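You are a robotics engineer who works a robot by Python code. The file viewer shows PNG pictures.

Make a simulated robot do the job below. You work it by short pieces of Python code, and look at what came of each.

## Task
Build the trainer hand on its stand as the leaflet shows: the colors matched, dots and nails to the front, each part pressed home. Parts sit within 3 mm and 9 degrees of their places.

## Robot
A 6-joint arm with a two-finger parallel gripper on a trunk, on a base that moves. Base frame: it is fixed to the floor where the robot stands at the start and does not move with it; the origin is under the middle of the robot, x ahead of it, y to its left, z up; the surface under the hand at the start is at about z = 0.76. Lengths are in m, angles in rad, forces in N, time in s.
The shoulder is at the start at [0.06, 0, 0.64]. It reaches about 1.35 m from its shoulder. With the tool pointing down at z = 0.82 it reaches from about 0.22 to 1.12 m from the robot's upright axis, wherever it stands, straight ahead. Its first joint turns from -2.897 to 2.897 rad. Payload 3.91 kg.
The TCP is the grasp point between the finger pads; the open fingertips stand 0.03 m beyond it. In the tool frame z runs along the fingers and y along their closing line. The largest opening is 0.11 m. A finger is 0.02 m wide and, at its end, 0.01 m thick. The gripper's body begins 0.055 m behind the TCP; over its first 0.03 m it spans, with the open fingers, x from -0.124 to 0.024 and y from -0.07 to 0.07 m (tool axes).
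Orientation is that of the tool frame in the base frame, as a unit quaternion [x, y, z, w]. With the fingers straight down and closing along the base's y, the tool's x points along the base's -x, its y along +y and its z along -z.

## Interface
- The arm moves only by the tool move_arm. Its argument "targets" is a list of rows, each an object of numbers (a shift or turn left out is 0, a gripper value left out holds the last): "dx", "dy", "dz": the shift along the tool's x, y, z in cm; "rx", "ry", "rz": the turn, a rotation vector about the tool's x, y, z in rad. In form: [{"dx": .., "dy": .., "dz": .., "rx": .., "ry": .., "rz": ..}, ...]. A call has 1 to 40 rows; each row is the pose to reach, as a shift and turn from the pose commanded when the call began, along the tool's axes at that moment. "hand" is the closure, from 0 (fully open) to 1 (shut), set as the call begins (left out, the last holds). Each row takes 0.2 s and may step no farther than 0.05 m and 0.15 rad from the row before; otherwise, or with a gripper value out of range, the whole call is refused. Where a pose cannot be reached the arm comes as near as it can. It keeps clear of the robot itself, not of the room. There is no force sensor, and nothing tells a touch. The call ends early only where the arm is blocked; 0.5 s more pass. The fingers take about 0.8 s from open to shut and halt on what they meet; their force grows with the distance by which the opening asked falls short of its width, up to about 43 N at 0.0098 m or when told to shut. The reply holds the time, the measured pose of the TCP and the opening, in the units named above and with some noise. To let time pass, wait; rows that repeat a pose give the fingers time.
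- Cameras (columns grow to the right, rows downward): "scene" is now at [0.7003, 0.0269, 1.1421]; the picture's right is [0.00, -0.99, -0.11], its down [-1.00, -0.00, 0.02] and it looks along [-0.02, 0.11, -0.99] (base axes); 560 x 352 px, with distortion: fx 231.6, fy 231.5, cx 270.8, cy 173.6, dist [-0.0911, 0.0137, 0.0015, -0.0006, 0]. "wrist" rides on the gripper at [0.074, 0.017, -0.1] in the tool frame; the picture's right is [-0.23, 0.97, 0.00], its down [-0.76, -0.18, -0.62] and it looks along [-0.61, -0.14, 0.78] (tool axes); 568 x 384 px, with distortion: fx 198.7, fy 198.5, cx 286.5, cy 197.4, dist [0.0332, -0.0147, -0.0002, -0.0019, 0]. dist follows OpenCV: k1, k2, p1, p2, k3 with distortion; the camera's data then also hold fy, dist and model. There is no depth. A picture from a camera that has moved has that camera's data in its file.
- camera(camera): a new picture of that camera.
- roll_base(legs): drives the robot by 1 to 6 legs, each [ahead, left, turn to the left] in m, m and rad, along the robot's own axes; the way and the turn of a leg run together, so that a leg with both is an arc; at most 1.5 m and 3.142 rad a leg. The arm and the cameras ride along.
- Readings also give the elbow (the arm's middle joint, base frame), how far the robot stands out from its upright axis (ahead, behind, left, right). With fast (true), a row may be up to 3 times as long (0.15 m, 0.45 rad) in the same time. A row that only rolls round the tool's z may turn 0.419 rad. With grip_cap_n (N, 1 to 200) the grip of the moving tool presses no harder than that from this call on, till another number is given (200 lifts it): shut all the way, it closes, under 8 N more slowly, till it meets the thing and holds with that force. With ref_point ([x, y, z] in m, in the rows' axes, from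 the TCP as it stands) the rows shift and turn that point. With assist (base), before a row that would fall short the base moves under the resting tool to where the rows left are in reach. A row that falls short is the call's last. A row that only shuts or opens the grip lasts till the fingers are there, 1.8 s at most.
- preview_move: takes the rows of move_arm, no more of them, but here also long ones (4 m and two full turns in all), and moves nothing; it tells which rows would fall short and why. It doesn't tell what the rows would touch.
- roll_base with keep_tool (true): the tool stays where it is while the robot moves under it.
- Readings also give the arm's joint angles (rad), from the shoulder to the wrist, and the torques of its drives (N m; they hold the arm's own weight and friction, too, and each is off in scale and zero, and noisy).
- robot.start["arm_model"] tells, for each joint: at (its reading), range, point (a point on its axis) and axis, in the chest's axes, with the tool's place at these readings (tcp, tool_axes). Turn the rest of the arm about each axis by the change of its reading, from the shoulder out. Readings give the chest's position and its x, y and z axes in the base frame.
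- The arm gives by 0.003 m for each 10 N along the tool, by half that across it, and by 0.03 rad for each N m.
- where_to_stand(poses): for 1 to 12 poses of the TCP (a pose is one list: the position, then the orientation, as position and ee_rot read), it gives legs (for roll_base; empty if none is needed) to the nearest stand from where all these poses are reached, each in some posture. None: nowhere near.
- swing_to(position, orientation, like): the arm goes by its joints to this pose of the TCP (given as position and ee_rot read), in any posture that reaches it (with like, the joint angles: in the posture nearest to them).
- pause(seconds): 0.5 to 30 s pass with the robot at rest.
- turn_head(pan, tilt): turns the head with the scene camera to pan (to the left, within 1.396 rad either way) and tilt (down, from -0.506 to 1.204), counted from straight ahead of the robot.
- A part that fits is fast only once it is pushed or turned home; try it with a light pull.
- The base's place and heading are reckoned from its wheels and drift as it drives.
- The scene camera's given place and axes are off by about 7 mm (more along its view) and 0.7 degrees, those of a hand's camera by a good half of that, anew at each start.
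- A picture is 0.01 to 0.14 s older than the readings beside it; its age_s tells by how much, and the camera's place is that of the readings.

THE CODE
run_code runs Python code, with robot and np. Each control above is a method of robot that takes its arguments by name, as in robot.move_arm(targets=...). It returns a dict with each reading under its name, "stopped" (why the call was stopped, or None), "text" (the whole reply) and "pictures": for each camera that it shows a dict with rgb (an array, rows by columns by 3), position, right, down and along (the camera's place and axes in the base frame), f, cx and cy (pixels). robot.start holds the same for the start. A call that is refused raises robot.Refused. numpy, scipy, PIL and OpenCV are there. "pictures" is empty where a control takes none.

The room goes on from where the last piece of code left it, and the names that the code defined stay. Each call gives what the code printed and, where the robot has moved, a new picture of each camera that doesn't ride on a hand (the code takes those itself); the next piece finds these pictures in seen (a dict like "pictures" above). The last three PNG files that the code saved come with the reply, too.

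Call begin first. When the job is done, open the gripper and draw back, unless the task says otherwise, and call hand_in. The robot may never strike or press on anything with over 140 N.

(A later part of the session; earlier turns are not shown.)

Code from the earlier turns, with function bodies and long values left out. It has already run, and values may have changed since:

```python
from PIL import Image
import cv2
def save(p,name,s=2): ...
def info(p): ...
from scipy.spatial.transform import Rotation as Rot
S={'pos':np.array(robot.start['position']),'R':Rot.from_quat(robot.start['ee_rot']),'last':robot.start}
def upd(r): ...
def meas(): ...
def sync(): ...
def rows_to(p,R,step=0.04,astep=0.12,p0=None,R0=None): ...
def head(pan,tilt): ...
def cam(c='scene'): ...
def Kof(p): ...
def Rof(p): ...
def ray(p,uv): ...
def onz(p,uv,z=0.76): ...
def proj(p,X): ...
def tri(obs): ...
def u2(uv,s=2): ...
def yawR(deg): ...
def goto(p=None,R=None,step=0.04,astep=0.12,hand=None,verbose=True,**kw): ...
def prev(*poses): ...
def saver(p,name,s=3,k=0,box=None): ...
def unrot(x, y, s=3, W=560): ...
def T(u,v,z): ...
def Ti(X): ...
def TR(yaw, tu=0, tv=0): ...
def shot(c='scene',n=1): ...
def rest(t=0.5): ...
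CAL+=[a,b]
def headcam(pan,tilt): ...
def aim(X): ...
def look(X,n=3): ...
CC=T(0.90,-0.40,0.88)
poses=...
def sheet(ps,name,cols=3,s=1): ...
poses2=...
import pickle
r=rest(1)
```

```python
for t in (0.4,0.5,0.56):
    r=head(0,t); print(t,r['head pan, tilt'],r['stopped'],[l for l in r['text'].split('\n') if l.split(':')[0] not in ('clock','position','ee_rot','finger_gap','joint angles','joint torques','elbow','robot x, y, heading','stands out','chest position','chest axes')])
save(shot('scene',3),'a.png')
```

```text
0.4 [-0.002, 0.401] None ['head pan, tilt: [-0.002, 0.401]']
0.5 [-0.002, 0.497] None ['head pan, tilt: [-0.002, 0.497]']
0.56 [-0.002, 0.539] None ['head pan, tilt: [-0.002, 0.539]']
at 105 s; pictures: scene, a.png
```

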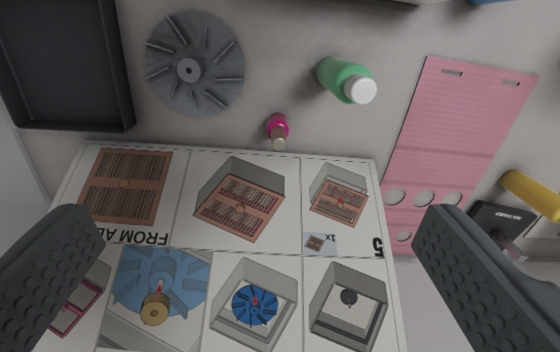

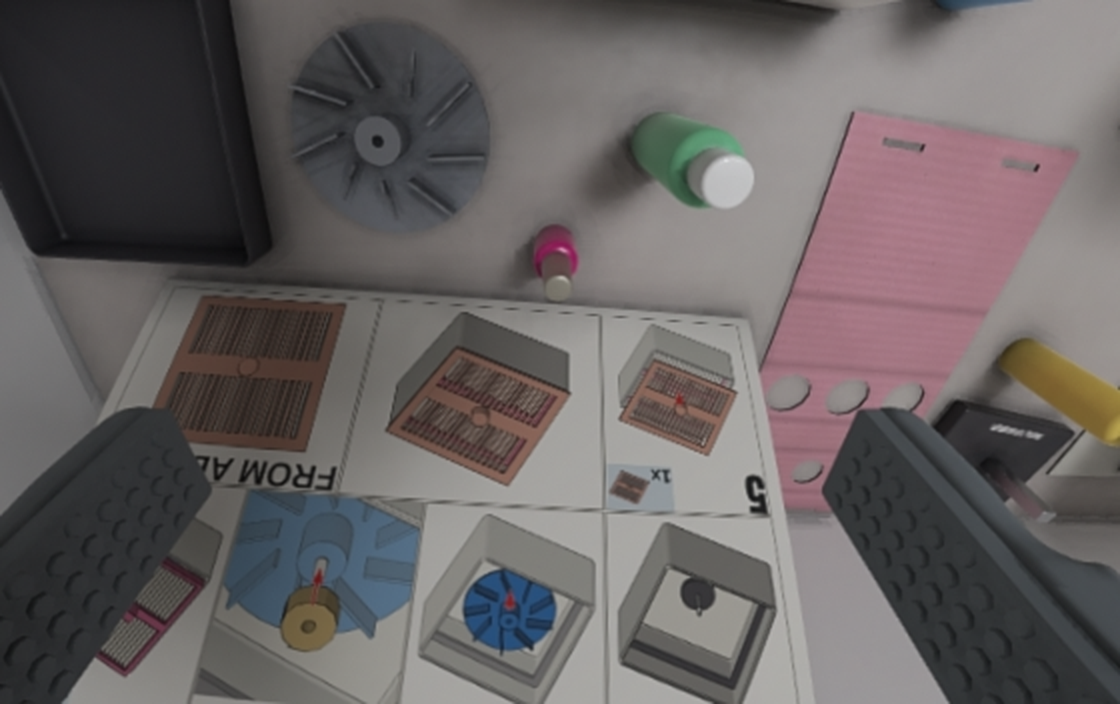

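```python
head(0,0.48); rest(); CAL.append(shot('scene',3))
from scipy.optimize import least_squares
OFF={'scene':np.zeros(6),'wrist':np.zeros(6)}
def corr(p,off=None):
    o=OFF[p['cam']] if off is None else off
    R0=Rof(p.get('raw',p)); pos0=p.get('raw',p)['position']
    R=R0@Rot.from_rotvec(o[:3]).as_matrix(); q=dict(p); q['raw']=p.get('raw',p)
    q['position']=pos0+R0@o[3:]; q['right'],q['down'],q['along']=R.T; return q
def fproj(p,X,R=None,pos=None):
    R=Rof(p) if R is None else R; pos=p['position'] if pos is None else pos
    Xc=(np.asarray(X,float)-pos)@R; z=np.maximum(Xc[...,2],1e-4); x=Xc[...,0]/z; y=Xc[...,1]/z
    k1,k2,p1,p2,k3=p['dist']; r2=x*x+y*y; f=1+k1*r2+k2*r2*r2
    u=p['f']*(x*f+2*p1*x*y+p2*(r2+2*x*x))+p['cx']; v=p['fy']*(y*f+p1*(r2+2*y*y)+2*p2*x*y)+p['cy']
    bad=(Xc[...,2]<1e-3)|(r2>4)
    return np.stack([np.where(bad,-1e3,u),np.where(bad,-1e3,v)],-1)
ref=CAL[14]
c0,e=tri([(CAL[0],(151,83)),(ref,(89,41)),(CAL[12],(485,199))]); print(Ti(c0),e)
c1,e=tri([(CAL[0],(495,88.5)),(ref,(485,44)),(CAL[6],(458,229))]); print(Ti(c1),e)
c2,e=tri([(CAL[0],(195,257)),(ref,(134,284)),(CAL[6],(76,160))]); print(Ti(c2),e)
ex=(c1-c0)/np.linalg.norm(c1-c0); ey=c2-c0; ey-=ex*(ey@ex); ey/=np.linalg.norm(ey)
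PL=dict(o=c0,ex=ex,ey=ey)
def rect(p,o,ex,ey,W,H,res):
    gx,gy=np.meshgrid(np.arange(W)*res,np.arange(H)*res)
    uv=fproj(p,o+gx[...,None]*ex+gy[...,None]*ey).astype(np.float32)
    return cv2.remap(p['rgb'],uv[...,0],uv[...,1],cv2.INTER_CUBIC),uv
ims=[dict(rgb=rect(p,c0,ex,ey,430,320,0.001)[0]) for p in CAL]
sheet(ims,'a.png',6,0.7)
```

```text
[ 0.9493 -0.2154  1.0302] [[2.7, 1.6], [2.4, -1.9], [4.2, -3.3]]
[ 0.9605 -0.6375  1.0251] [[-0.4, 0.2], [-0.5, 1.3], [1.4, 0.1]]
[ 0.7999 -0.2146  0.7721] [[0.5, 0.8], [-0.5, -0.1], [0.6, -1.1]]
at 106 s; pictures: scene, a.png
```

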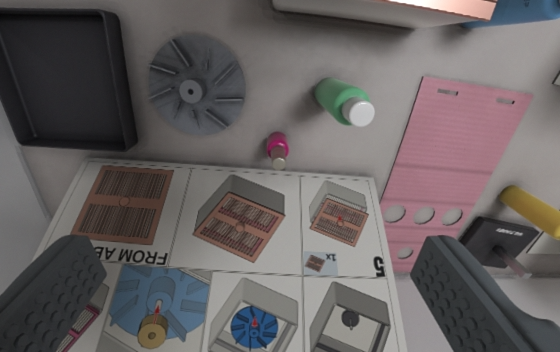

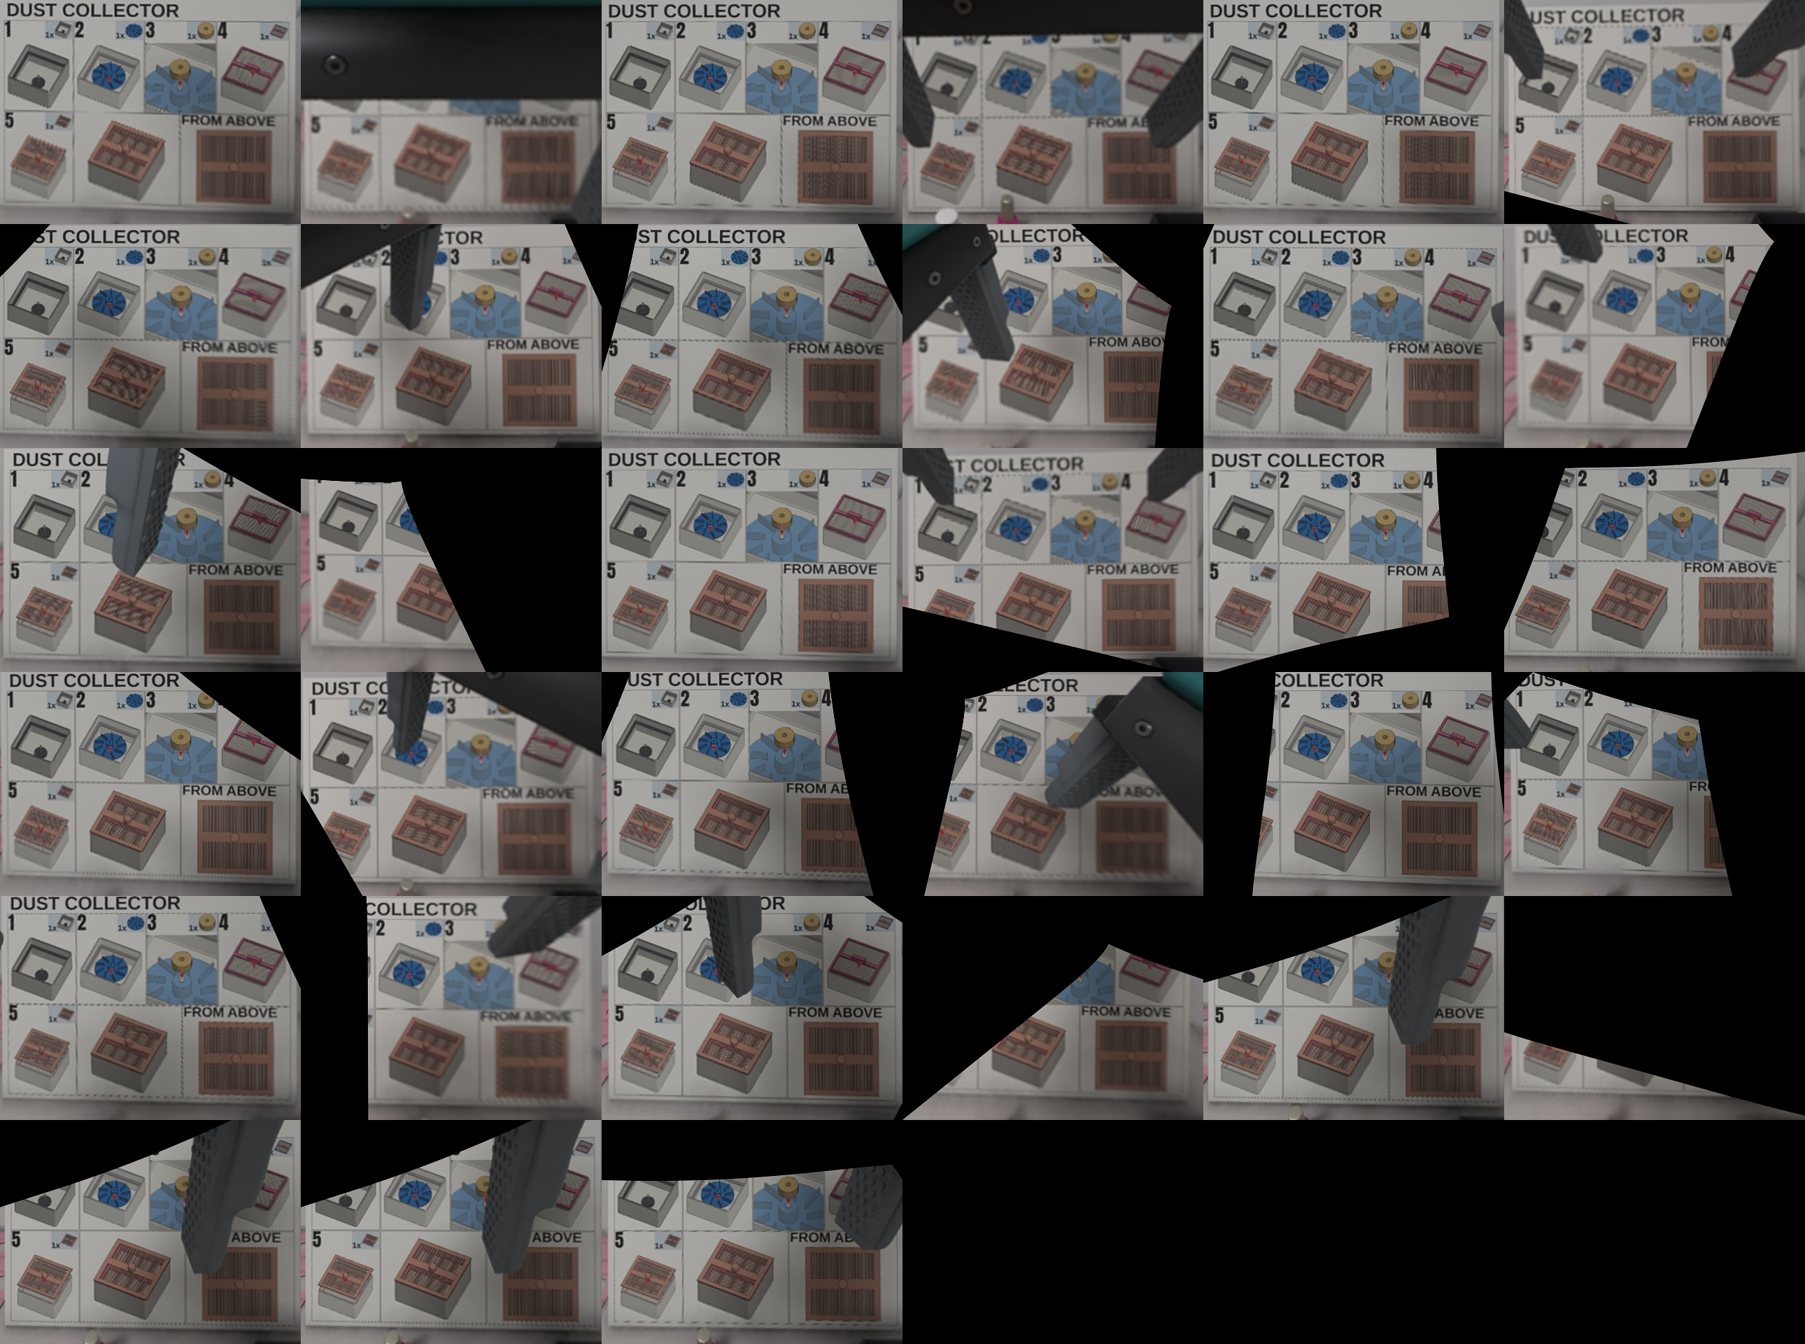

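```python
def gray(im,s=1.2): return cv2.GaussianBlur(cv2.cvtColor(im,cv2.COLOR_RGB2GRAY).astype(np.float32),(0,0),s)
def subpix(m):
    _,mx,_,(x,y)=cv2.minMaxLoc(m)
    if x in(0,m.shape[1]-1) or y in (0,m.shape[0]-1): return None,mx
    g=np.array([m[y,x+1]-m[y,x-1],m[y+1,x]-m[y-1,x]])/2
    Hs=np.array([[m[y,x+1]-2*m[y,x]+m[y,x-1],(m[y+1,x+1]-m[y+1,x-1]-m[y-1,x+1]+m[y-1,x-1])/4],[0,m[y+1,x]-2*m[y,x]+m[y-1,x]]]); Hs[1,0]=Hs[0,1]
    try: d=-np.linalg.solve(Hs,g)
    except: return None,mx
    if np.abs(d).max()>1: return None,mx
    return np.array([x,y])+d,mx
def match_all(PL,sr,thr):
    pad=30; o=PL['o']-pad*0.001*(PL['ex']+PL['ey'])
    rs=[rect(corr(p),o,PL['ex'],PL['ey'],420+2*pad,297+2*pad,0.001) for p in CAL]
    g0=gray(rs[14][0],1.5); m=np.zeros(g0.shape,np.uint8); m[pad+14:pad+283,pad+14:pad+406]=1
    fs=cv2.goodFeaturesToTrack(g0,110,0.02,18,mask=m,blockSize=11).reshape(-1,2).astype(int)
    h=13; obs=[]
    for i,(im,uv) in enumerate(rs):
        g=gray(im,1.5); Hh,Ww=CAL[i]['rgb'].shape[:2]
        ok=(uv[...,0]>2)&(uv[...,0]<Ww-3)&(uv[...,1]>2)&(uv[...,1]<Hh-3)
        for j,(x,y) in enumerate(fs):
            mm=cv2.matchTemplate(g[y-h-sr:y+h+sr+1,x-h-sr:x+h+sr+1],g0[y-h:y+h+1,x-h:x+h+1],cv2.TM_CCOEFF_NORMED)
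            d,mx=subpix(mm)
            if d is None or mx<thr: continue
            xx,yy=x+d[0]-sr,y+d[1]-sr
            if not ok[int(yy)-h:int(yy)+h+2,int(xx)-h:int(xx)+h+2].all(): continue
            obs.append((i,j,*fproj(corr(CAL[i]),o+0.001*(xx*PL['ex']+yy*PL['ey']))))
    return np.array(obs),(fs-pad)*0.001
def ba(obs,ab,PL,perview=False):
    I=obs[:,0].astype(int); J=obs[:,1].astype(int); n=len(ab)
    R0=np.array([PL['ex'],PL['ey'],np.cross(PL['ex'],PL['ey'])]).T
    Rs=[Rof(p) for p in CAL]
    def unpack(x):
        Rp=R0@Rot.from_rotvec([x[12],x[13],0]).as_matrix(); o=PL['o']+x[14]*R0[:,2]
        a=ab+x[15:15+2*n].reshape(-1,2); return o,Rp,o+a@Rp[:,:2].T
    def res(x):
        o,Rp,X=unpack(x); out=np.zeros((len(obs),2))
        for i in np.unique(I):
            p=CAL[i]; of=x[:6] if p['cam']=='scene' else x[6:12]
            out[I==i]=fproj(p,X[J[I==i]],Rs[i]@Rot.from_rotvec(of[:3]).as_matrix(),p['position']+Rs[i]@of[3:])-obs[I==i,2:]
        return out.ravel()
    from scipy.sparse import lil_matrix
    sp=lil_matrix((2*len(obs),15+2*n)); sp[:,:15]=1
    for k,j in enumerate(J): sp[2*k:2*k+2,15+2*j:17+2*j]=1
    x0=np.r_[OFF['scene'],OFF['wrist'],np.zeros(3+2*n)]
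    s=least_squares(res,x0,jac_sparsity=sp,loss='soft_l1',f_scale=0.5,x_scale=0.001,max_nfev=60)
    OFF['scene']=s.x[:6]; OFF['wrist']=s.x[6:12]; o,Rp,X=unpack(s.x)
    e=res(s.x).reshape(-1,2)
    return dict(o=o,ex=Rp[:,0],ey=Rp[:,1]),X,e
for sr,thr in((16,0.85),(5,0.9),(4,0.93)):
    obs,ab=match_all(PL,sr,thr); PL,XC,e=ba(obs,ab,PL)
    print(len(obs),np.median(np.linalg.norm(e,axis=1)),OFF)
for i in range(len(CAL)):
    k=obs[:,0]==i
    if k.any(): print(i,CAL[i]['cam'],k.sum(),e[k].mean(0).round(2),e[k].std(0).round(2))
```

```text
2094 0.24061575218559506 {'scene': array([-0.0068,  0.0025, -0.0008,  0.0042, -0.003 ,  0.0067]), 'wrist': array([-0.0039,  0.0056,  0.0061, -0.0009,  0.0016,  0.0011])}
2071 0.24577542184738918 {'scene': array([-0.0068,  0.0025, -0.0007,  0.0042, -0.003 ,  0.0068]), 'wrist': array([-0.0052,  0.0054,  0.0056, -0.0007,  0.0011,  0.0011])}
2024 0.24255720858554414 {'scene': array([-0.0068,  0.0025, -0.0006,  0.0042, -0.003 ,  0.0068]), 'wrist': array([-0.0053,  0.0057,  0.0055, -0.0008,  0.0011,  0.0011])}
0 scene 90 [0.11 0.03] [0.13 0.07]
1 wrist 30 [ 0.24 -0.36] [0.16 0.08]
2 scene 92 [ 0.07 -0.06] [0.11 0.09]
3 wrist 58 [0.51 0.16] [0.33 0.17]
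4 scene 90 [ 0.06 -0.03] [0.13 0.08]
5 wrist 75 [-0.44 -0.6 ] [0.46 0.42]
6 scene 79 [0.06 0.01] [0.19 0.15]
7 wrist 64 [0.01 0.54] [0.6 0.4]
8 scene 79 [ 0.05 -0.05] [0.12 0.13]
9 wrist 44 [ 0.24 -0.13] [0.44 0.46]
10 scene 91 [ 0.11 -0.  ] [0.1  0.15]
11 wrist 62 [0.83 0.24] [0.25 0.28]
12 scene 62 [0.09 0.11] [0.15 0.13]
13 wrist 31 [0.79 0.7 ] [0.18 0.16]
14 scene 92 [ 0.02 -0.06] [0.11 0.11]
15 wrist 76 [-0.03 -0.9 ] [0.54 0.47]
16 scene 72 [ 0.13 -0.  ] [0.15 0.11]
17 scene 66 [-0.26 -0.21] [0.13 0.07]
18 scene 80 [-0.09 -0.11] [0.14 0.1 ]
19 wrist 64 [-0.26 -0.06] [0.43 0.35]
20 scene 69 [-0.08 -0.06] [0.1  0.11]
21 wrist 35 [-0.38  0.77] [0.18 0.31]
22 scene 61 [0.06 0.07] [0.13 0.15]
23 scene 49 [-0.27 -0.17] [0.14 0.12]
24 scene 89 [ 0.05 -0.01] [0.08 0.07]
25 wrist 50 [-0.53 -0.22] [0.14 0.33]
26 scene 66 [-0.09  0.04] [0.12 0.11]
27 wrist 18 [-0.57  1.84] [0.39 0.2 ]
28 scene 48 [-0.02  0.25] [0.13 0.14]
29 wrist 2 [0.42 1.69] [0.05 0.09]
30 scene 46 [-0.02  0.26] [0.12 0.12]
31 scene 46 [-0.02  0.26] [0.12 0.12]
32 scene 48 [-0.04  0.25] [0.1  0.15]
at 106 s; pictures: none, as the robot has not moved
```

```python
def ba2(obs,ab,PL,intr=False):
    I=obs[:,0].astype(int); J=obs[:,1].astype(int); n=len(ab)
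    R0=np.array([PL['ex'],PL['ey'],np.cross(PL['ex'],PL['ey'])]).T
    Rs=[Rof(p) for p in CAL]; NG=15+(8 if intr else 0)
    def unpack(x):
        Rp=R0@Rot.from_rotvec([x[12],x[13],0]).as_matrix(); o=PL['o']+x[14]*R0[:,2]
        a=ab+x[NG:NG+2*n].reshape(-1,2); return o,Rp,o+a@Rp[:,:2].T
    def res(x):
        o,Rp,X=unpack(x); out=np.zeros((len(obs),2))
        for i in np.unique(I):
            p=dict(CAL[i]); sc=p['cam']=='scene'; of=x[:6] if sc else x[6:12]
            if intr:
                k=x[15:19] if sc else x[19:23]
                p['f']*=1+k[0]; p['fy']*=1+k[0]; p['cx']+=k[1]*200; p['cy']+=k[2]*200; p['dist']=p['dist']+np.array([k[3],0,0,0,0])
            out[I==i]=fproj(p,X[J[I==i]],Rs[i]@Rot.from_rotvec(of[:3]).as_matrix(),p['position']+Rs[i]@of[3:])-obs[I==i,2:]
        return out.ravel()
    x=np.r_[OFF['scene'],OFF['wrist'],np.zeros(NG-12+2*n)]
    for it in range(8):
        r0=res(x); Jm=np.zeros((len(r0),len(x)))
        for k in range(NG):
            d=np.zeros(len(x)); d[k]=1e-6; Jm[:,k]=(res(x+d)-r0)/1e-6
        for c in (0,1):
            d=np.zeros(len(x)); d[NG+c::2]=1e-6; dr=(res(x+d)-r0)/1e-6
            Jm[np.arange(len(r0)),NG+c+2*np.repeat(J,2)]=dr
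        w=1/(1+(r0/0.5)**2)
        A=Jm.T@(Jm*w[:,None])+1e-3*np.eye(len(x)); x-=np.linalg.solve(A,Jm.T@(w*r0))
    return x[:NG],unpack(x),res(x).reshape(-1,2)
for intr in (False,True):
    x,(o,Rp,XC),e=ba2(obs,ab,PL,intr)
    w=np.array([CAL[int(i)]['cam']=='wrist' for i in obs[:,0]])
    print(x, np.sqrt((e[~w]**2).mean()),np.sqrt((e[w]**2).mean()))
    if not intr: x_no=x; PLn=dict(o=o,ex=Rp[:,0],ey=Rp[:,1]); e_no=e
for i in range(len(CAL)):
    k=obs[:,0]==i
    if k.any(): print(i,CAL[i]['cam'],k.sum(),e_no[k].mean(0).round(2),e_no[k].std(0).round(2),e[k].mean(0).round(2),e[k].std(0).round(2))
```

```text
[-0.0067  0.0025 -0.0006  0.0043 -0.003   0.0066 -0.0053  0.0071  0.0055 -0.0014  0.0011  0.001   0.0011 -0.     -0.0001] 0.12985482648026148 0.7057843871585792
[-0.0053  0.0013 -0.0005  0.0039 -0.0033  0.0061 -0.0076  0.008   0.006  -0.0021  0.0012  0.0039  0.0017 -0.0001 -0.0002  0.0021 -0.0034 -0.0031
 -0.0001 -0.0103 -0.0016  0.0021 -0.0031] 0.10596690961777928 0.6976734286094108
0 scene 90 [0.09 0.05] [0.11 0.06] [ 0.03 -0.03] [0.07 0.06]
1 wrist 30 [ 0.18 -0.41] [0.18 0.09] [-0.1 -0.5] [0.16 0.09]
2 scene 92 [ 0.07 -0.02] [0.09 0.09] [ 0.04 -0.05] [0.07 0.08]
3 wrist 58 [0.49 0.12] [0.37 0.21] [0.32 0.1 ] [0.24 0.15]
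4 scene 90 [ 0.05 -0.  ] [0.1  0.07] [ 0.04 -0.02] [0.08 0.07]
5 wrist 75 [-0.41 -0.63] [0.52 0.48] [-0.48 -0.65] [0.44 0.49]
6 scene 79 [0.03 0.02] [0.17 0.13] [0.04 0.03] [0.15 0.11]
7 wrist 64 [-0.01  0.47] [0.73 0.48] [0.22 0.52] [0.47 0.38]
8 scene 79 [ 0.02 -0.05] [0.11 0.1 ] [0.04 0.01] [0.09 0.08]
9 wrist 44 [ 0.31 -0.19] [0.46 0.54] [ 0.31 -0.26] [0.46 0.58]
10 scene 91 [0.08 0.  ] [0.09 0.13] [ 0.02 -0.01] [0.06 0.1 ]
11 wrist 62 [0.88 0.21] [0.28 0.33] [0.83 0.22] [0.26 0.4 ]
12 scene 62 [0.07 0.06] [0.13 0.1 ] [-0.    0.03] [0.06 0.06]
13 wrist 31 [0.88 0.7 ] [0.24 0.16] [0.94 0.64] [0.17 0.15]
14 scene 92 [ 0.01 -0.02] [0.09 0.1 ] [ 0.01 -0.02] [0.07 0.09]
15 wrist 76 [ 0.02 -0.93] [0.62 0.55] [-0.04 -1.  ] [0.57 0.65]
16 scene 72 [ 0.06 -0.  ] [0.13 0.08] [0.09 0.01] [0.08 0.06]
17 scene 66 [-0.2  -0.13] [0.13 0.08] [-0.15 -0.11] [0.07 0.06]
18 scene 80 [-0.07 -0.08] [0.12 0.09] [-0.06 -0.07] [0.11 0.09]
19 wrist 64 [-0.25 -0.04] [0.46 0.38] [-0.34 -0.12] [0.45 0.39]
20 scene 69 [-0.06 -0.05] [0.09 0.1 ] [-0.02 -0.01] [0.1  0.11]
21 wrist 35 [-0.39  0.85] [0.2  0.36] [-0.25  0.64] [0.42 0.38]
22 scene 61 [0.02 0.02] [0.12 0.13] [0.06 0.05] [0.11 0.13]
23 scene 49 [-0.16 -0.13] [0.13 0.11] [-0.07 -0.12] [0.1 0.1]
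24 scene 89 [0.07 0.01] [0.08 0.06] [-0.01 -0.03] [0.07 0.05]
25 wrist 50 [-0.55 -0.15] [0.12 0.35] [-0.69 -0.16] [0.21 0.41]
26 scene 66 [-0.07  0.  ] [0.12 0.09] [-0.05  0.  ] [0.1  0.08]
27 wrist 18 [-0.6   2.07] [0.48 0.29] [-0.66  1.91] [0.67 0.41]
28 scene 48 [-0.02  0.15] [0.11 0.12] [-0.02  0.14] [0.08 0.08]
29 wrist 2 [0.5  1.66] [0.1  0.13] [0.5  1.44] [0.08 0.05]
30 scene 46 [-0.01  0.17] [0.1 0.1] [-0.01  0.16] [0.06 0.07]
31 scene 46 [-0.02  0.17] [0.1 0.1] [-0.01  0.16] [0.06 0.07]
32 scene 48 [0.01 0.13] [0.09 0.12] [-0.04  0.13] [0.08 0.1 ]
at 106 s; pictures: none, as the robot has not moved
```

```python
OFF['scene']=x_no[:6].copy()
def headR(pan,tilt):
    d=np.array([np.sin(tilt),np.sin(pan)*np.cos(tilt),np.cos(pan)*np.cos(tilt)])
    dn=-np.array([-np.cos(tilt),np.sin(pan)*np.sin(tilt),np.cos(pan)*np.sin(tilt)])
    return np.array([np.cross(dn,d),dn,d]).T
sc=[p for p in CAL if p['cam']=='scene']
def toolR(p): return Rof(p.get('raw',p))@headR(*p['head']).T
A=[];B=[]
for p in sc:
    Rt=toolR(p); Hh=headR(*p['head']); Hp=headR(p['head'][0],0)
    A.append(np.c_[Rt,Rt@Hh[:,1:],Rt@Hp[:,2:]]); B.append(p['position']-p['tcp'])
sol=np.linalg.lstsq(np.vstack(A),np.hstack(B),rcond=None)[0]; print(sol)
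for p,a_,b_ in zip(sc,A,B):
    print(p['head'],'dpos mm',Ti((b_-a_@sol)*1000).round(2),'drot mrad',Ti((Rot.from_matrix(toolR(p))*Rot.from_quat(p['quat']).inv()).as_rotvec()*1000).round(1))
for p in CAL:
    if p['cam']=='wrist':
        Rq=Rot.from_quat(p['quat']); print(Rq.inv().apply(p['position']-p['tcp']),Rq.inv().apply(p['along']),Rq.inv().apply(p['right']))
```

```text
[-0.0849 -0.0002 -0.1298 -0.0251  0.0979  0.0001]
[-0.002, -0.499] dpos mm [ 0.52 -0.97  0.37] drot mrad [ 0.1 -0.2  2.5]
[-0.051, -0.14] dpos mm [-0.83  0.17 -0.68] drot mrad [-1.7 -0.6  0.5]
[-0.051, 0.152] dpos mm [-1.    1.04 -0.46] drot mrad [ 0.2  0.7 -0.1]
[-0.483, 0.113] dpos mm [-0.39 -0.3  -0.06] drot mrad [ 0.1 -1.2 -1.4]
[-0.583, 0.202] dpos mm [-0.65  0.53  1.05] drot mrad [ 0.  -0.4 -1.7]
[-0.267, 0.271] dpos mm [0.45 0.15 0.44] drot mrad [-1.5 -0.1 -4.3]
[-0.34, 0.532] dpos mm [ 0.5  -0.65 -0.13] drot mrad [ 1.1 -2.1  0.2]
[-0.002, 0.269] dpos mm [ 0.79 -0.21  0.31] drot mrad [-0.8  0.6  1.9]
[0.353, 0.068] dpos mm [ 0.87 -0.42  0.33] drot mrad [0.3 1.6 1.4]
[-0.349, 0.417] dpos mm [ 0.78 -0.39  0.28] drot mrad [0.7 1.8 2.1]
[0.173, 0.094] dpos mm [-0.04  0.91  0.17] drot mrad [-0.3 -0.6 -0.3]
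[0.456, 0.202] dpos mm [ 0.55 -0.11  0.14] drot mrad [ 0.5  1.6 -0. ]
[0.805, 0.002] dpos mm [ 0.6  -0.18  0.1 ] drot mrad [ 0.   1.8 -0.6]
[0.105, 0.353] dpos mm [ 0.63 -0.15  0.09] drot mrad [-0.5  1.2 -0.3]
[0.225, 0.295] dpos mm [ 0.53 -0.02 -0.17] drot mrad [-3.1 -1.1  0.8]
[0.335, 0.525] dpos mm [-0.16  0.03  0.01] drot mrad [ 0.5 -2.   1.1]
[0.335, 0.525] dpos mm [-0.08  0.51  0.04] drot mrad [0.7 0.8 2.4]
[0.365, 0.543] dpos mm [-0.16  0.68 -0.03] drot mrad [2.1 1.4 2.2]
[0.365, 0.543] dpos mm [-0.16  0.68 -0.03] drot mrad [2.1 1.4 2.2]
[-0.002, 0.48] dpos mm [0.02 0.5  0.08] drot mrad [0.8 0.5 2.4]
[ 0.0721  0.0141 -0.1019] [-0.6086 -0.1403  0.781 ] [-0.2243  0.9746  0.0002]
[ 0.0739  0.0159 -0.0998] [-0.6074 -0.1426  0.7815] [-0.2259  0.9742  0.002 ]
[ 0.0728  0.0182 -0.1006] [-0.6063 -0.1421  0.7823] [-0.2276  0.9737  0.0005]
[ 0.0747  0.0159 -0.0996] [-0.6057 -0.1426  0.7828] [-0.2281  0.9737  0.001 ]
[ 0.0735  0.0169 -0.1019] [-0.6063 -0.1432  0.7822] [-0.2283  0.9735  0.0011]
[ 0.0742  0.0157 -0.1003] [-0.6049 -0.1464  0.7828] [-0.232   0.9728  0.0026]
[ 0.0764  0.0173 -0.1013] [-0.6077 -0.1422  0.7814] [-0.2261  0.9741  0.0014]
[ 0.0718  0.0155 -0.1001] [-0.6076 -0.14    0.7817] [-0.2266  0.974  -0.0015]
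[ 0.0732  0.0181 -0.1   ] [-0.6092 -0.1415  0.7803] [-0.2265  0.9741 -0.0002]
[ 0.0729  0.0188 -0.1003] [-0.6071 -0.142   0.7818] [-0.2264  0.974   0.0012]
[ 0.0723  0.0187 -0.1008] [-0.6092 -0.1408  0.7805] [-0.2246  0.9745  0.0005]
[ 0.0739  0.0178 -0.1016] [-0.6047 -0.1409  0.7839] [-0.2268  0.9739  0.0001]
[ 0.0752  0.0171 -0.1011] [-0.6072 -0.1403  0.7821] [-0.225   0.9743  0.0001]
at 106 s; pictures: none, as the robot has not moved
```

```python
PIV=np.array([-0.0849,0,-0.1298])
def toolpose(p):
    raw=p.get('raw',p); Rt=toolR(p); Hh=headR(*p['head'])
    return raw['position']-Rt@(PIV-0.0251*Hh[:,1]+0.0979*Hh[:,2]),Rt
WP=np.array([0.074,0.017,-0.1]); WR=Rof(dict(right=[-0.2268,0.9739,0.0005],down=np.cross([-0.607,-0.142,0.7818],[-0.2268,0.9739,0.0005]),along=[-0.607,-0.142,0.7818]))
def setwrist(w,s):
    t,Rt=toolpose(s); w['position']=t+Rt@WP; w['right'],w['down'],w['along']=(Rt@WR).T; w['tool']=(t,Rt); return w
for i,p in enumerate(CAL):
    if p['cam']=='wrist': setwrist(p,CAL[i-1])
PL=PLn
for k in range(2):
    obs,ab=match_all(PL,6,0.92)
    x,(o,Rp,XC),e=ba2(obs,ab,PL,False); PL=dict(o=o,ex=Rp[:,0],ey=Rp[:,1]); OFF['scene']=x[:6]; OFF['wrist']=x[6:12]
    w=np.array([CAL[int(i)]['cam']=='wrist' for i in obs[:,0]])
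    print(x, np.sqrt((e[~w]**2).mean()),np.sqrt((e[w]**2).mean()))
x2,_,e2=ba2(obs,ab,PL,True); print(x2,np.sqrt((e2[~w]**2).mean()),np.sqrt((e2[w]**2).mean()))
print(Ti(PL['o']))
```

```text
[-0.0066  0.0024 -0.0001  0.0043 -0.003   0.0066 -0.0068  0.0043  0.0102 -0.0006  0.0021 -0.0004  0.0005 -0.0004 -0.0002] 0.12234973684543521 0.2616308186119206
[-0.0066  0.0024 -0.0001  0.0043 -0.003   0.0066 -0.0068  0.0044  0.0102 -0.0006  0.0021 -0.0004 -0.      0.      0.    ] 0.12177646437726615 0.2550545084511746
[-0.0054  0.0013 -0.      0.0039 -0.0033  0.0061 -0.0058  0.0044  0.0104 -0.0011  0.002  -0.0001  0.0003  0.      0.      0.002  -0.003  -0.0028
 -0.0002 -0.0005 -0.0015 -0.0011 -0.0003] 0.10124376989326028 0.24601537162096138
[ 0.9567 -0.2152  1.0259]
at 106 s; pictures: none, as the robot has not moved
```

```python
OFF['scene']=x2[:6].copy(); OFF['wrist']=x2[6:12].copy(); INT={'scene':x2[15:19].copy(),'wrist':x2[19:23].copy()}
def corr(p):
    raw=p.get('raw',p); o=OFF[p['cam']]; k=INT[p['cam']]
    R0=Rof(raw); R=R0@Rot.from_rotvec(o[:3]).as_matrix(); q=dict(raw); q['raw']=raw
    q['position']=raw['position']+R0@o[3:]; q['right'],q['down'],q['along']=R.T
    q['f']=raw['f']*(1+k[0]); q['fy']=raw['fy']*(1+k[0]); q['cx']=raw['cx']+200*k[1]; q['cy']=raw['cy']+200*k[2]; q['dist']=raw['dist']+np.array([k[3],0,0,0,0])
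    return q
def sshot(n=3):
    p=shot('scene',n); p['tool']=toolpose(p); p['gap']=S['last']['finger_gap']; return corr(p)
def wshot(n=3):
    s=shot('scene',1); w=setwrist(shot('wrist',n),s); w['gap']=S['last']['finger_gap']; return corr(w)
def true_tool():
    t,R=toolpose(shot('scene',1)); return t,Rot.from_matrix(R)
def intool(p):
    t,R=p['tool']; q=dict(p); q['position']=R.T@(p['position']-t)
    for k in('right','down','along'): q[k]=R.T@p[k]
    return q
def intable(p):
    q=dict(p)
    for k in('position','right','down','along'): q[k]=Ti(p[k])
    return q
def aim(X):
    x=S['R'].inv().apply(np.array(X)-S['pos'])-PIV
    pan=np.arctan2(x[1],x[2]); r=np.linalg.norm(x); tilt=np.arcsin(x[0]/r)+np.arcsin(0.025/r)
    return float(np.clip(pan,-1.39,1.39)),float(np.clip(tilt,-0.5,0.48))
def look(X,n=3):
    head(*aim(X)); rest(); return sshot(n)
def grip(h,cap=None,n=1):
    kw={} if cap is None else dict(grip_cap_n=cap)
    r=upd(robot.move_arm(targets=[dict(dx=0)]*n,hand=h,**kw)); print('gap',r['finger_gap'],r['stopped']); return r
def over(p,lines=(),box=None,s=4,gain=1.0,gamma=1.0,pts=()):
    H,W=p['rgb'].shape[:2]; x0,y0,x1,y1=box or (0,0,W,H)
    M=np.array([[s,0,s*(0.5-x0)-0.5],[0,s,s*(0.5-y0)-0.5]],float)
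    im=cv2.warpAffine(p['rgb'],M,(int((x1-x0)*s),int((y1-y0)*s)),flags=cv2.INTER_CUBIC)
    im=np.ascontiguousarray(np.clip(255*(im/255.*gain)**gamma,0,255).astype(np.uint8))
    for L in lines:
        L,c=L if isinstance(L,tuple) else (L,(0,255,0))
        L=np.array(L,float); L=np.vstack([np.linspace(a,b,6) for a,b in zip(L[:-1],L[1:])])
        uv=fproj(p,L)
        if (uv<-900).any(): continue
        uv=uv@M[:,:2].T+M[:,2]
        cv2.polylines(im,[np.round(uv*16).astype(np.int32)],False,c,1,cv2.LINE_AA,4)
    for X in pts:
        uv=fproj(p,X)@M[:,:2].T+M[:,2]; cv2.drawMarker(im,tuple(np.round(uv).astype(int).tolist()),(0,255,255),cv2.MARKER_CROSS,9,1)
    return dict(rgb=im,M=M)
def boxl(c,h,R=np.eye(3),col=(0,255,0)):
    c=np.array(c,float); V=lambda a,b,d:c+R@(np.array([a,b,d])*h)
    out=[([V(-1,-1,z),V(1,-1,z),V(1,1,z),V(-1,1,z),V(-1,-1,z)],col) for z in(-1,1)]
    return out+[([V(a,b,-1),V(a,b,1)],col) for a in(-1,1) for b in(-1,1)]
def around(p,X,h,hy=None):
    u,v=np.round(fproj(p,X)).astype(int); hy=hy or h; return (u-h,v-hy,u+h,v+hy)
grip(0.8,n=3); FG=[]
for pn in (0,0.3,-0.3):
    head(pn,0.48); rest(); FG.append(intool(sshot()))
FG.append(intool(wshot())); g=FG[0]['gap']
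L=boxl([0,g/2+0.005,0.015],np.array([0.01,0.005,0.015]))+boxl([0,-g/2-0.005,0.015],np.array([0.01,0.005,0.015]))
sheet([over(p,L,around(p,[0,0,0.02],100,70),4,gamma=0.7) for p in FG],'a.png',2)
```

```text
gap 0.0222 None
at 113 s; pictures: scene, a.png
```

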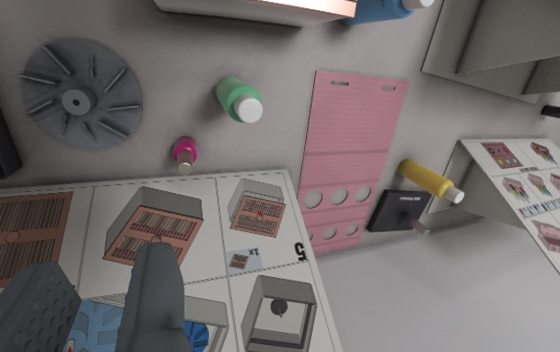

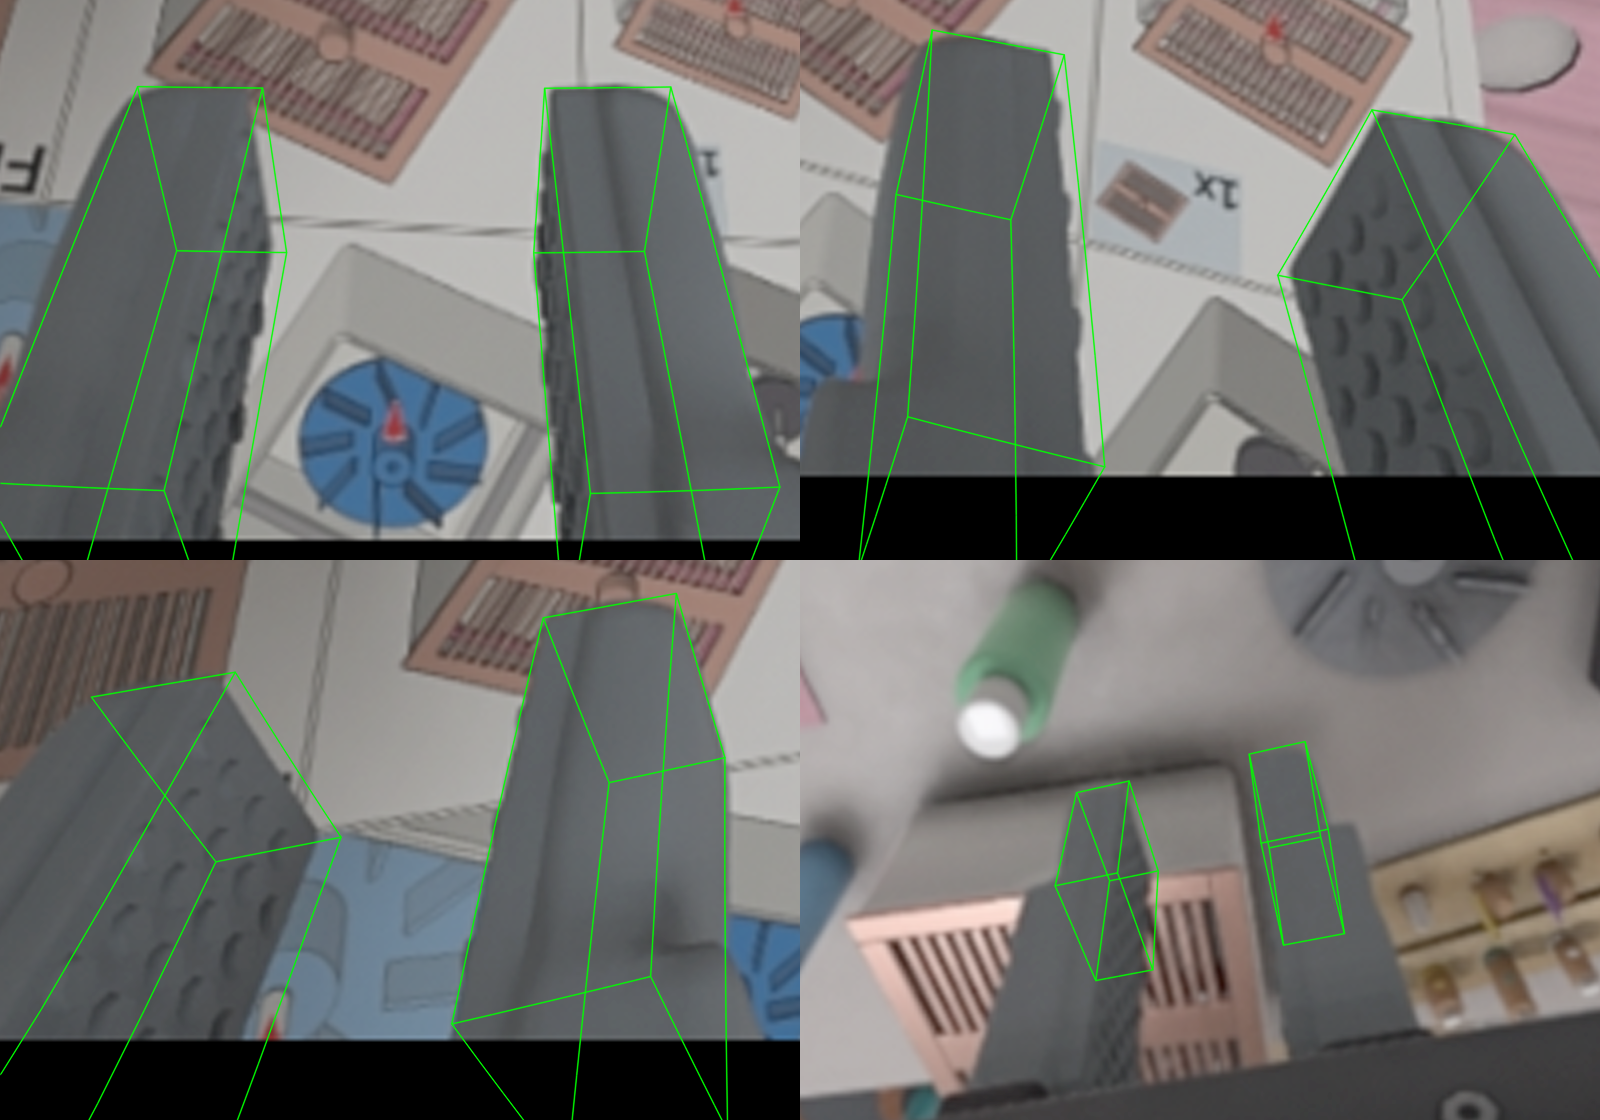

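```python
grip(0,n=3)
goto(T(0.55,-0.45,1.05),TR(-90)); goto(T(0.40,-0.53,1.0),TR(0))
RK=[]; RC=T(0.50,-0.53,0.80)
RK.append(look(RC))
goto(T(0.40,-0.53,0.94),TR(0)); RK.append(look(RC)); RK.append(wshot())
sheet([over(p,(),around(p,RC,130,100),3.4) for p in RK],'a.png',2)
```

```text
gap 0.1098 None
at [ 0.6626 -0.2648  1.051 ] err mm [ 2.7 -1.   1. ] ang [0.003 0.    0.003] gap 0.1098 q [0.417, 0.099, 0.0, 1.492, 0.003, 1.548, 0.845] t 117.4
at [ 0.5417 -0.3844  1.0016] err mm [0.8 0.8 1.6] ang [ 0.001  0.004 -0.   ] gap 0.1098 q [0.674, 0.031, 0.0, 1.663, 0.0, 1.447, -0.981] t 120.8
at [ 0.5427 -0.3845  0.942 ] err mm [1.8 0.7 2. ] ang [-0.     0.002 -0.   ] gap 0.1098 q [0.675, 0.042, 0.0, 1.761, 0.0, 1.337, -0.979] t 123.6
at 125 s; pictures: scene, a.png
```

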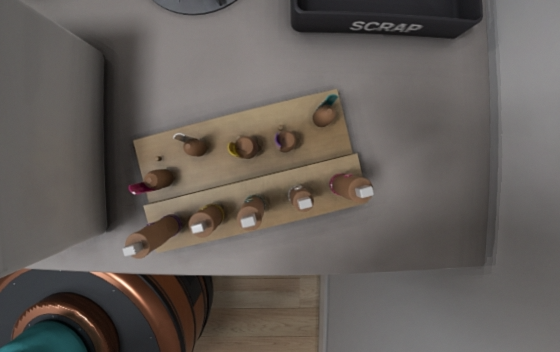

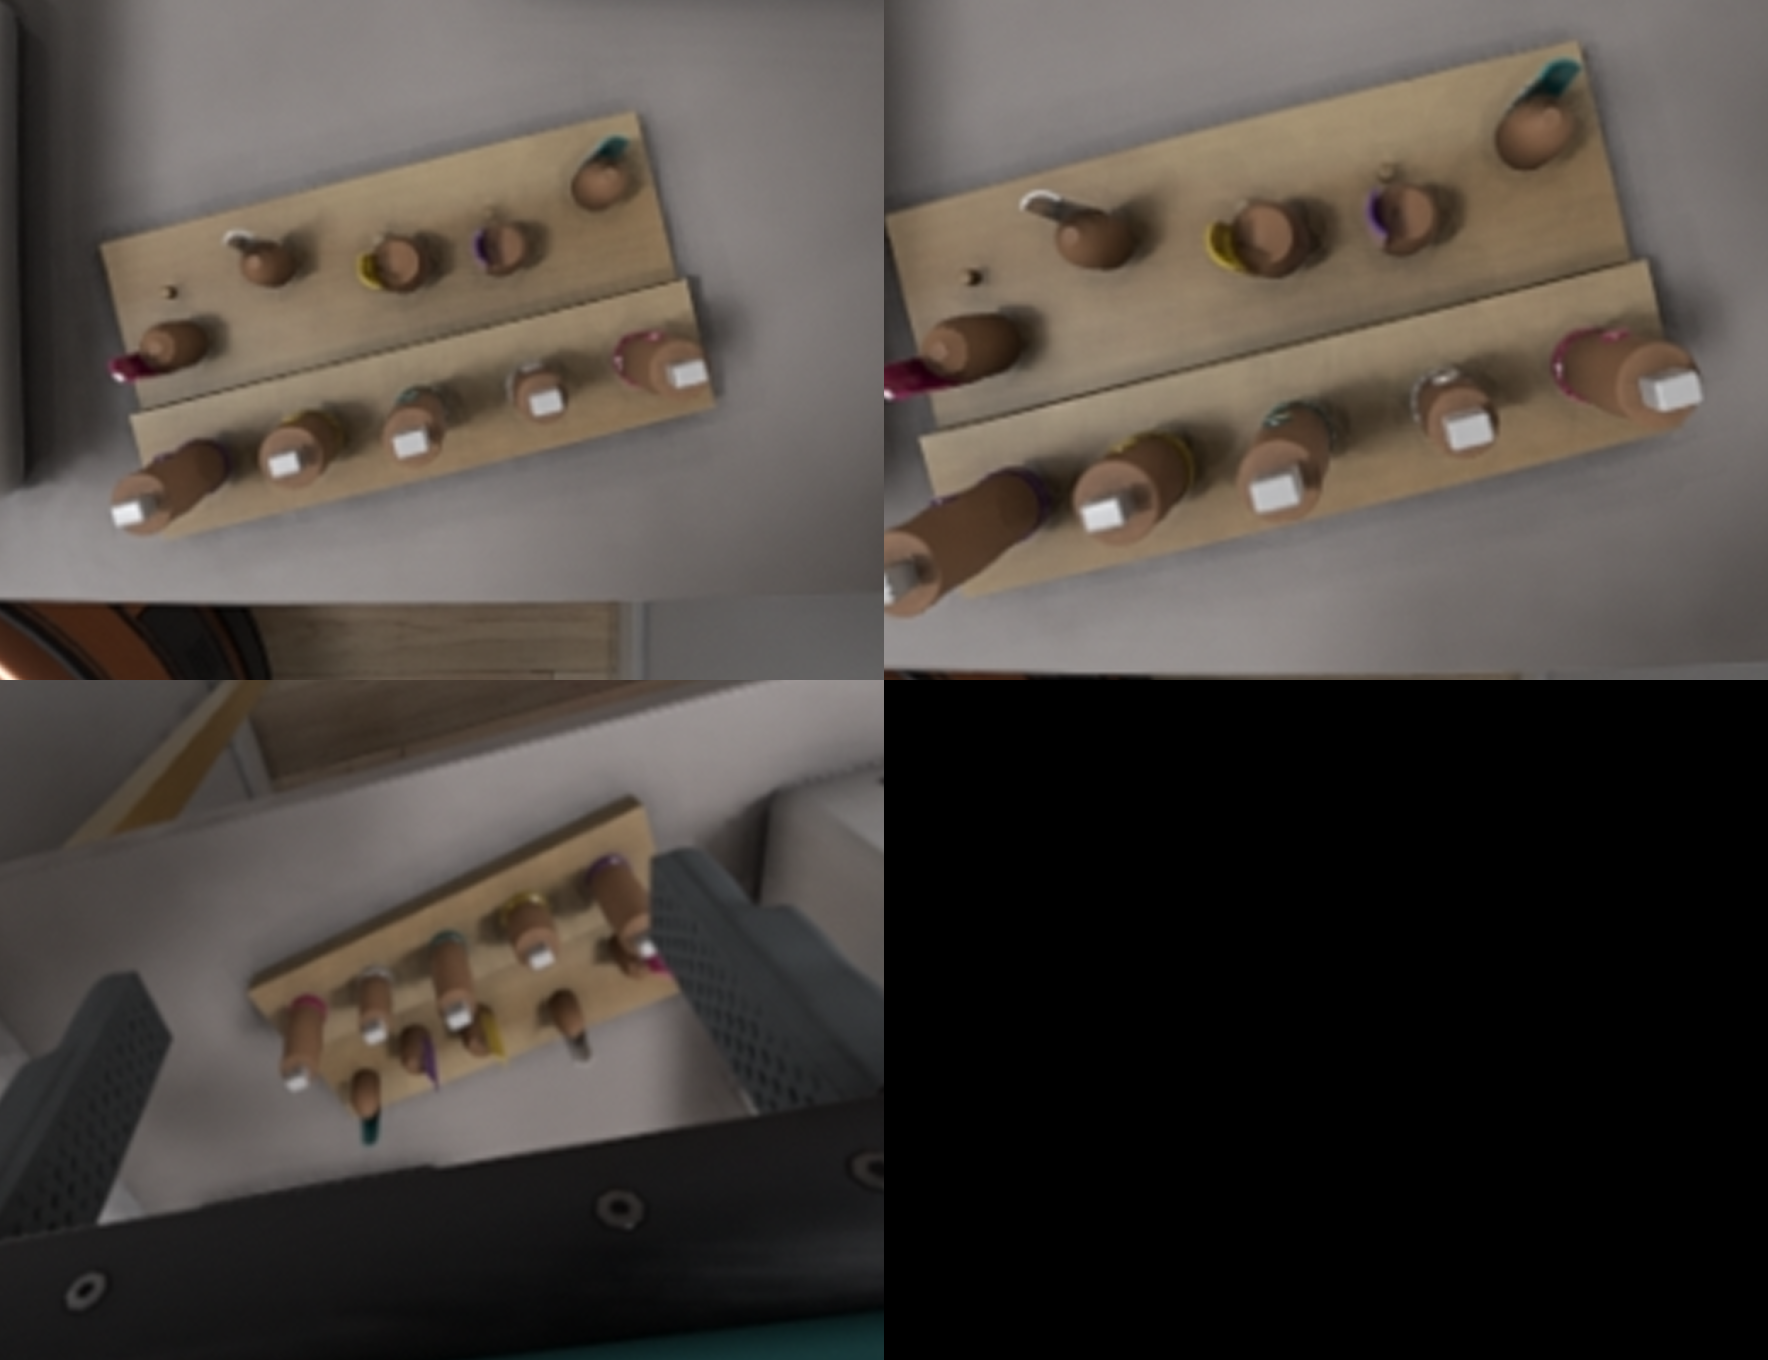

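```python
goto(T(0.42,-0.5,1.12),TR(0)); goto(T(0.70,-0.15,1.15),TR(-90)); goto(T(0.78,0.08,1.15),TR(-90))
SC=T(0.94,0.076,0.80); ST=[look(SC),wshot()]
goto(T(0.88,0.14,1.13),TR(-90)); ST+=[look(SC),wshot()]
sheet([over(p,(),None,1.6) for p in ST],'a.png',2)
```

```text
at [ 0.5532 -0.35    1.1209] err mm [2.3 0.6 0.9] ang [-0.     0.002 -0.   ] gap 0.1098 q [0.62, 0.024, 0.0, 1.452, 0.0, 1.663, -0.923] t 126.7
at [0.7142 0.068  1.1543] err mm [1.5 0.6 4.3] ang [ 0.004 -0.005 -0.004] gap 0.1098 q [-0.103, 0.126, 0.0, 1.272, 0.002, 1.735, 1.37] t 130.7
at [0.7206 0.3124 1.1527] err mm [0.8 1.6 2.7] ang [ 0.001 -0.006 -0.004] gap 0.1098 q [-0.442, 0.265, 0.0, 1.093, -0.002, 1.775, 1.709] t 132.6
at [0.7977 0.3968 1.1348] err mm [ 0.5 -1.3  4.8] ang [-0.001 -0.004 -0.004] gap 0.1098 q [-0.496, 0.492, 0.0, 0.784, -0.003, 1.859, 1.761] t 135.5
at 137 s; pictures: scene, a.png
```

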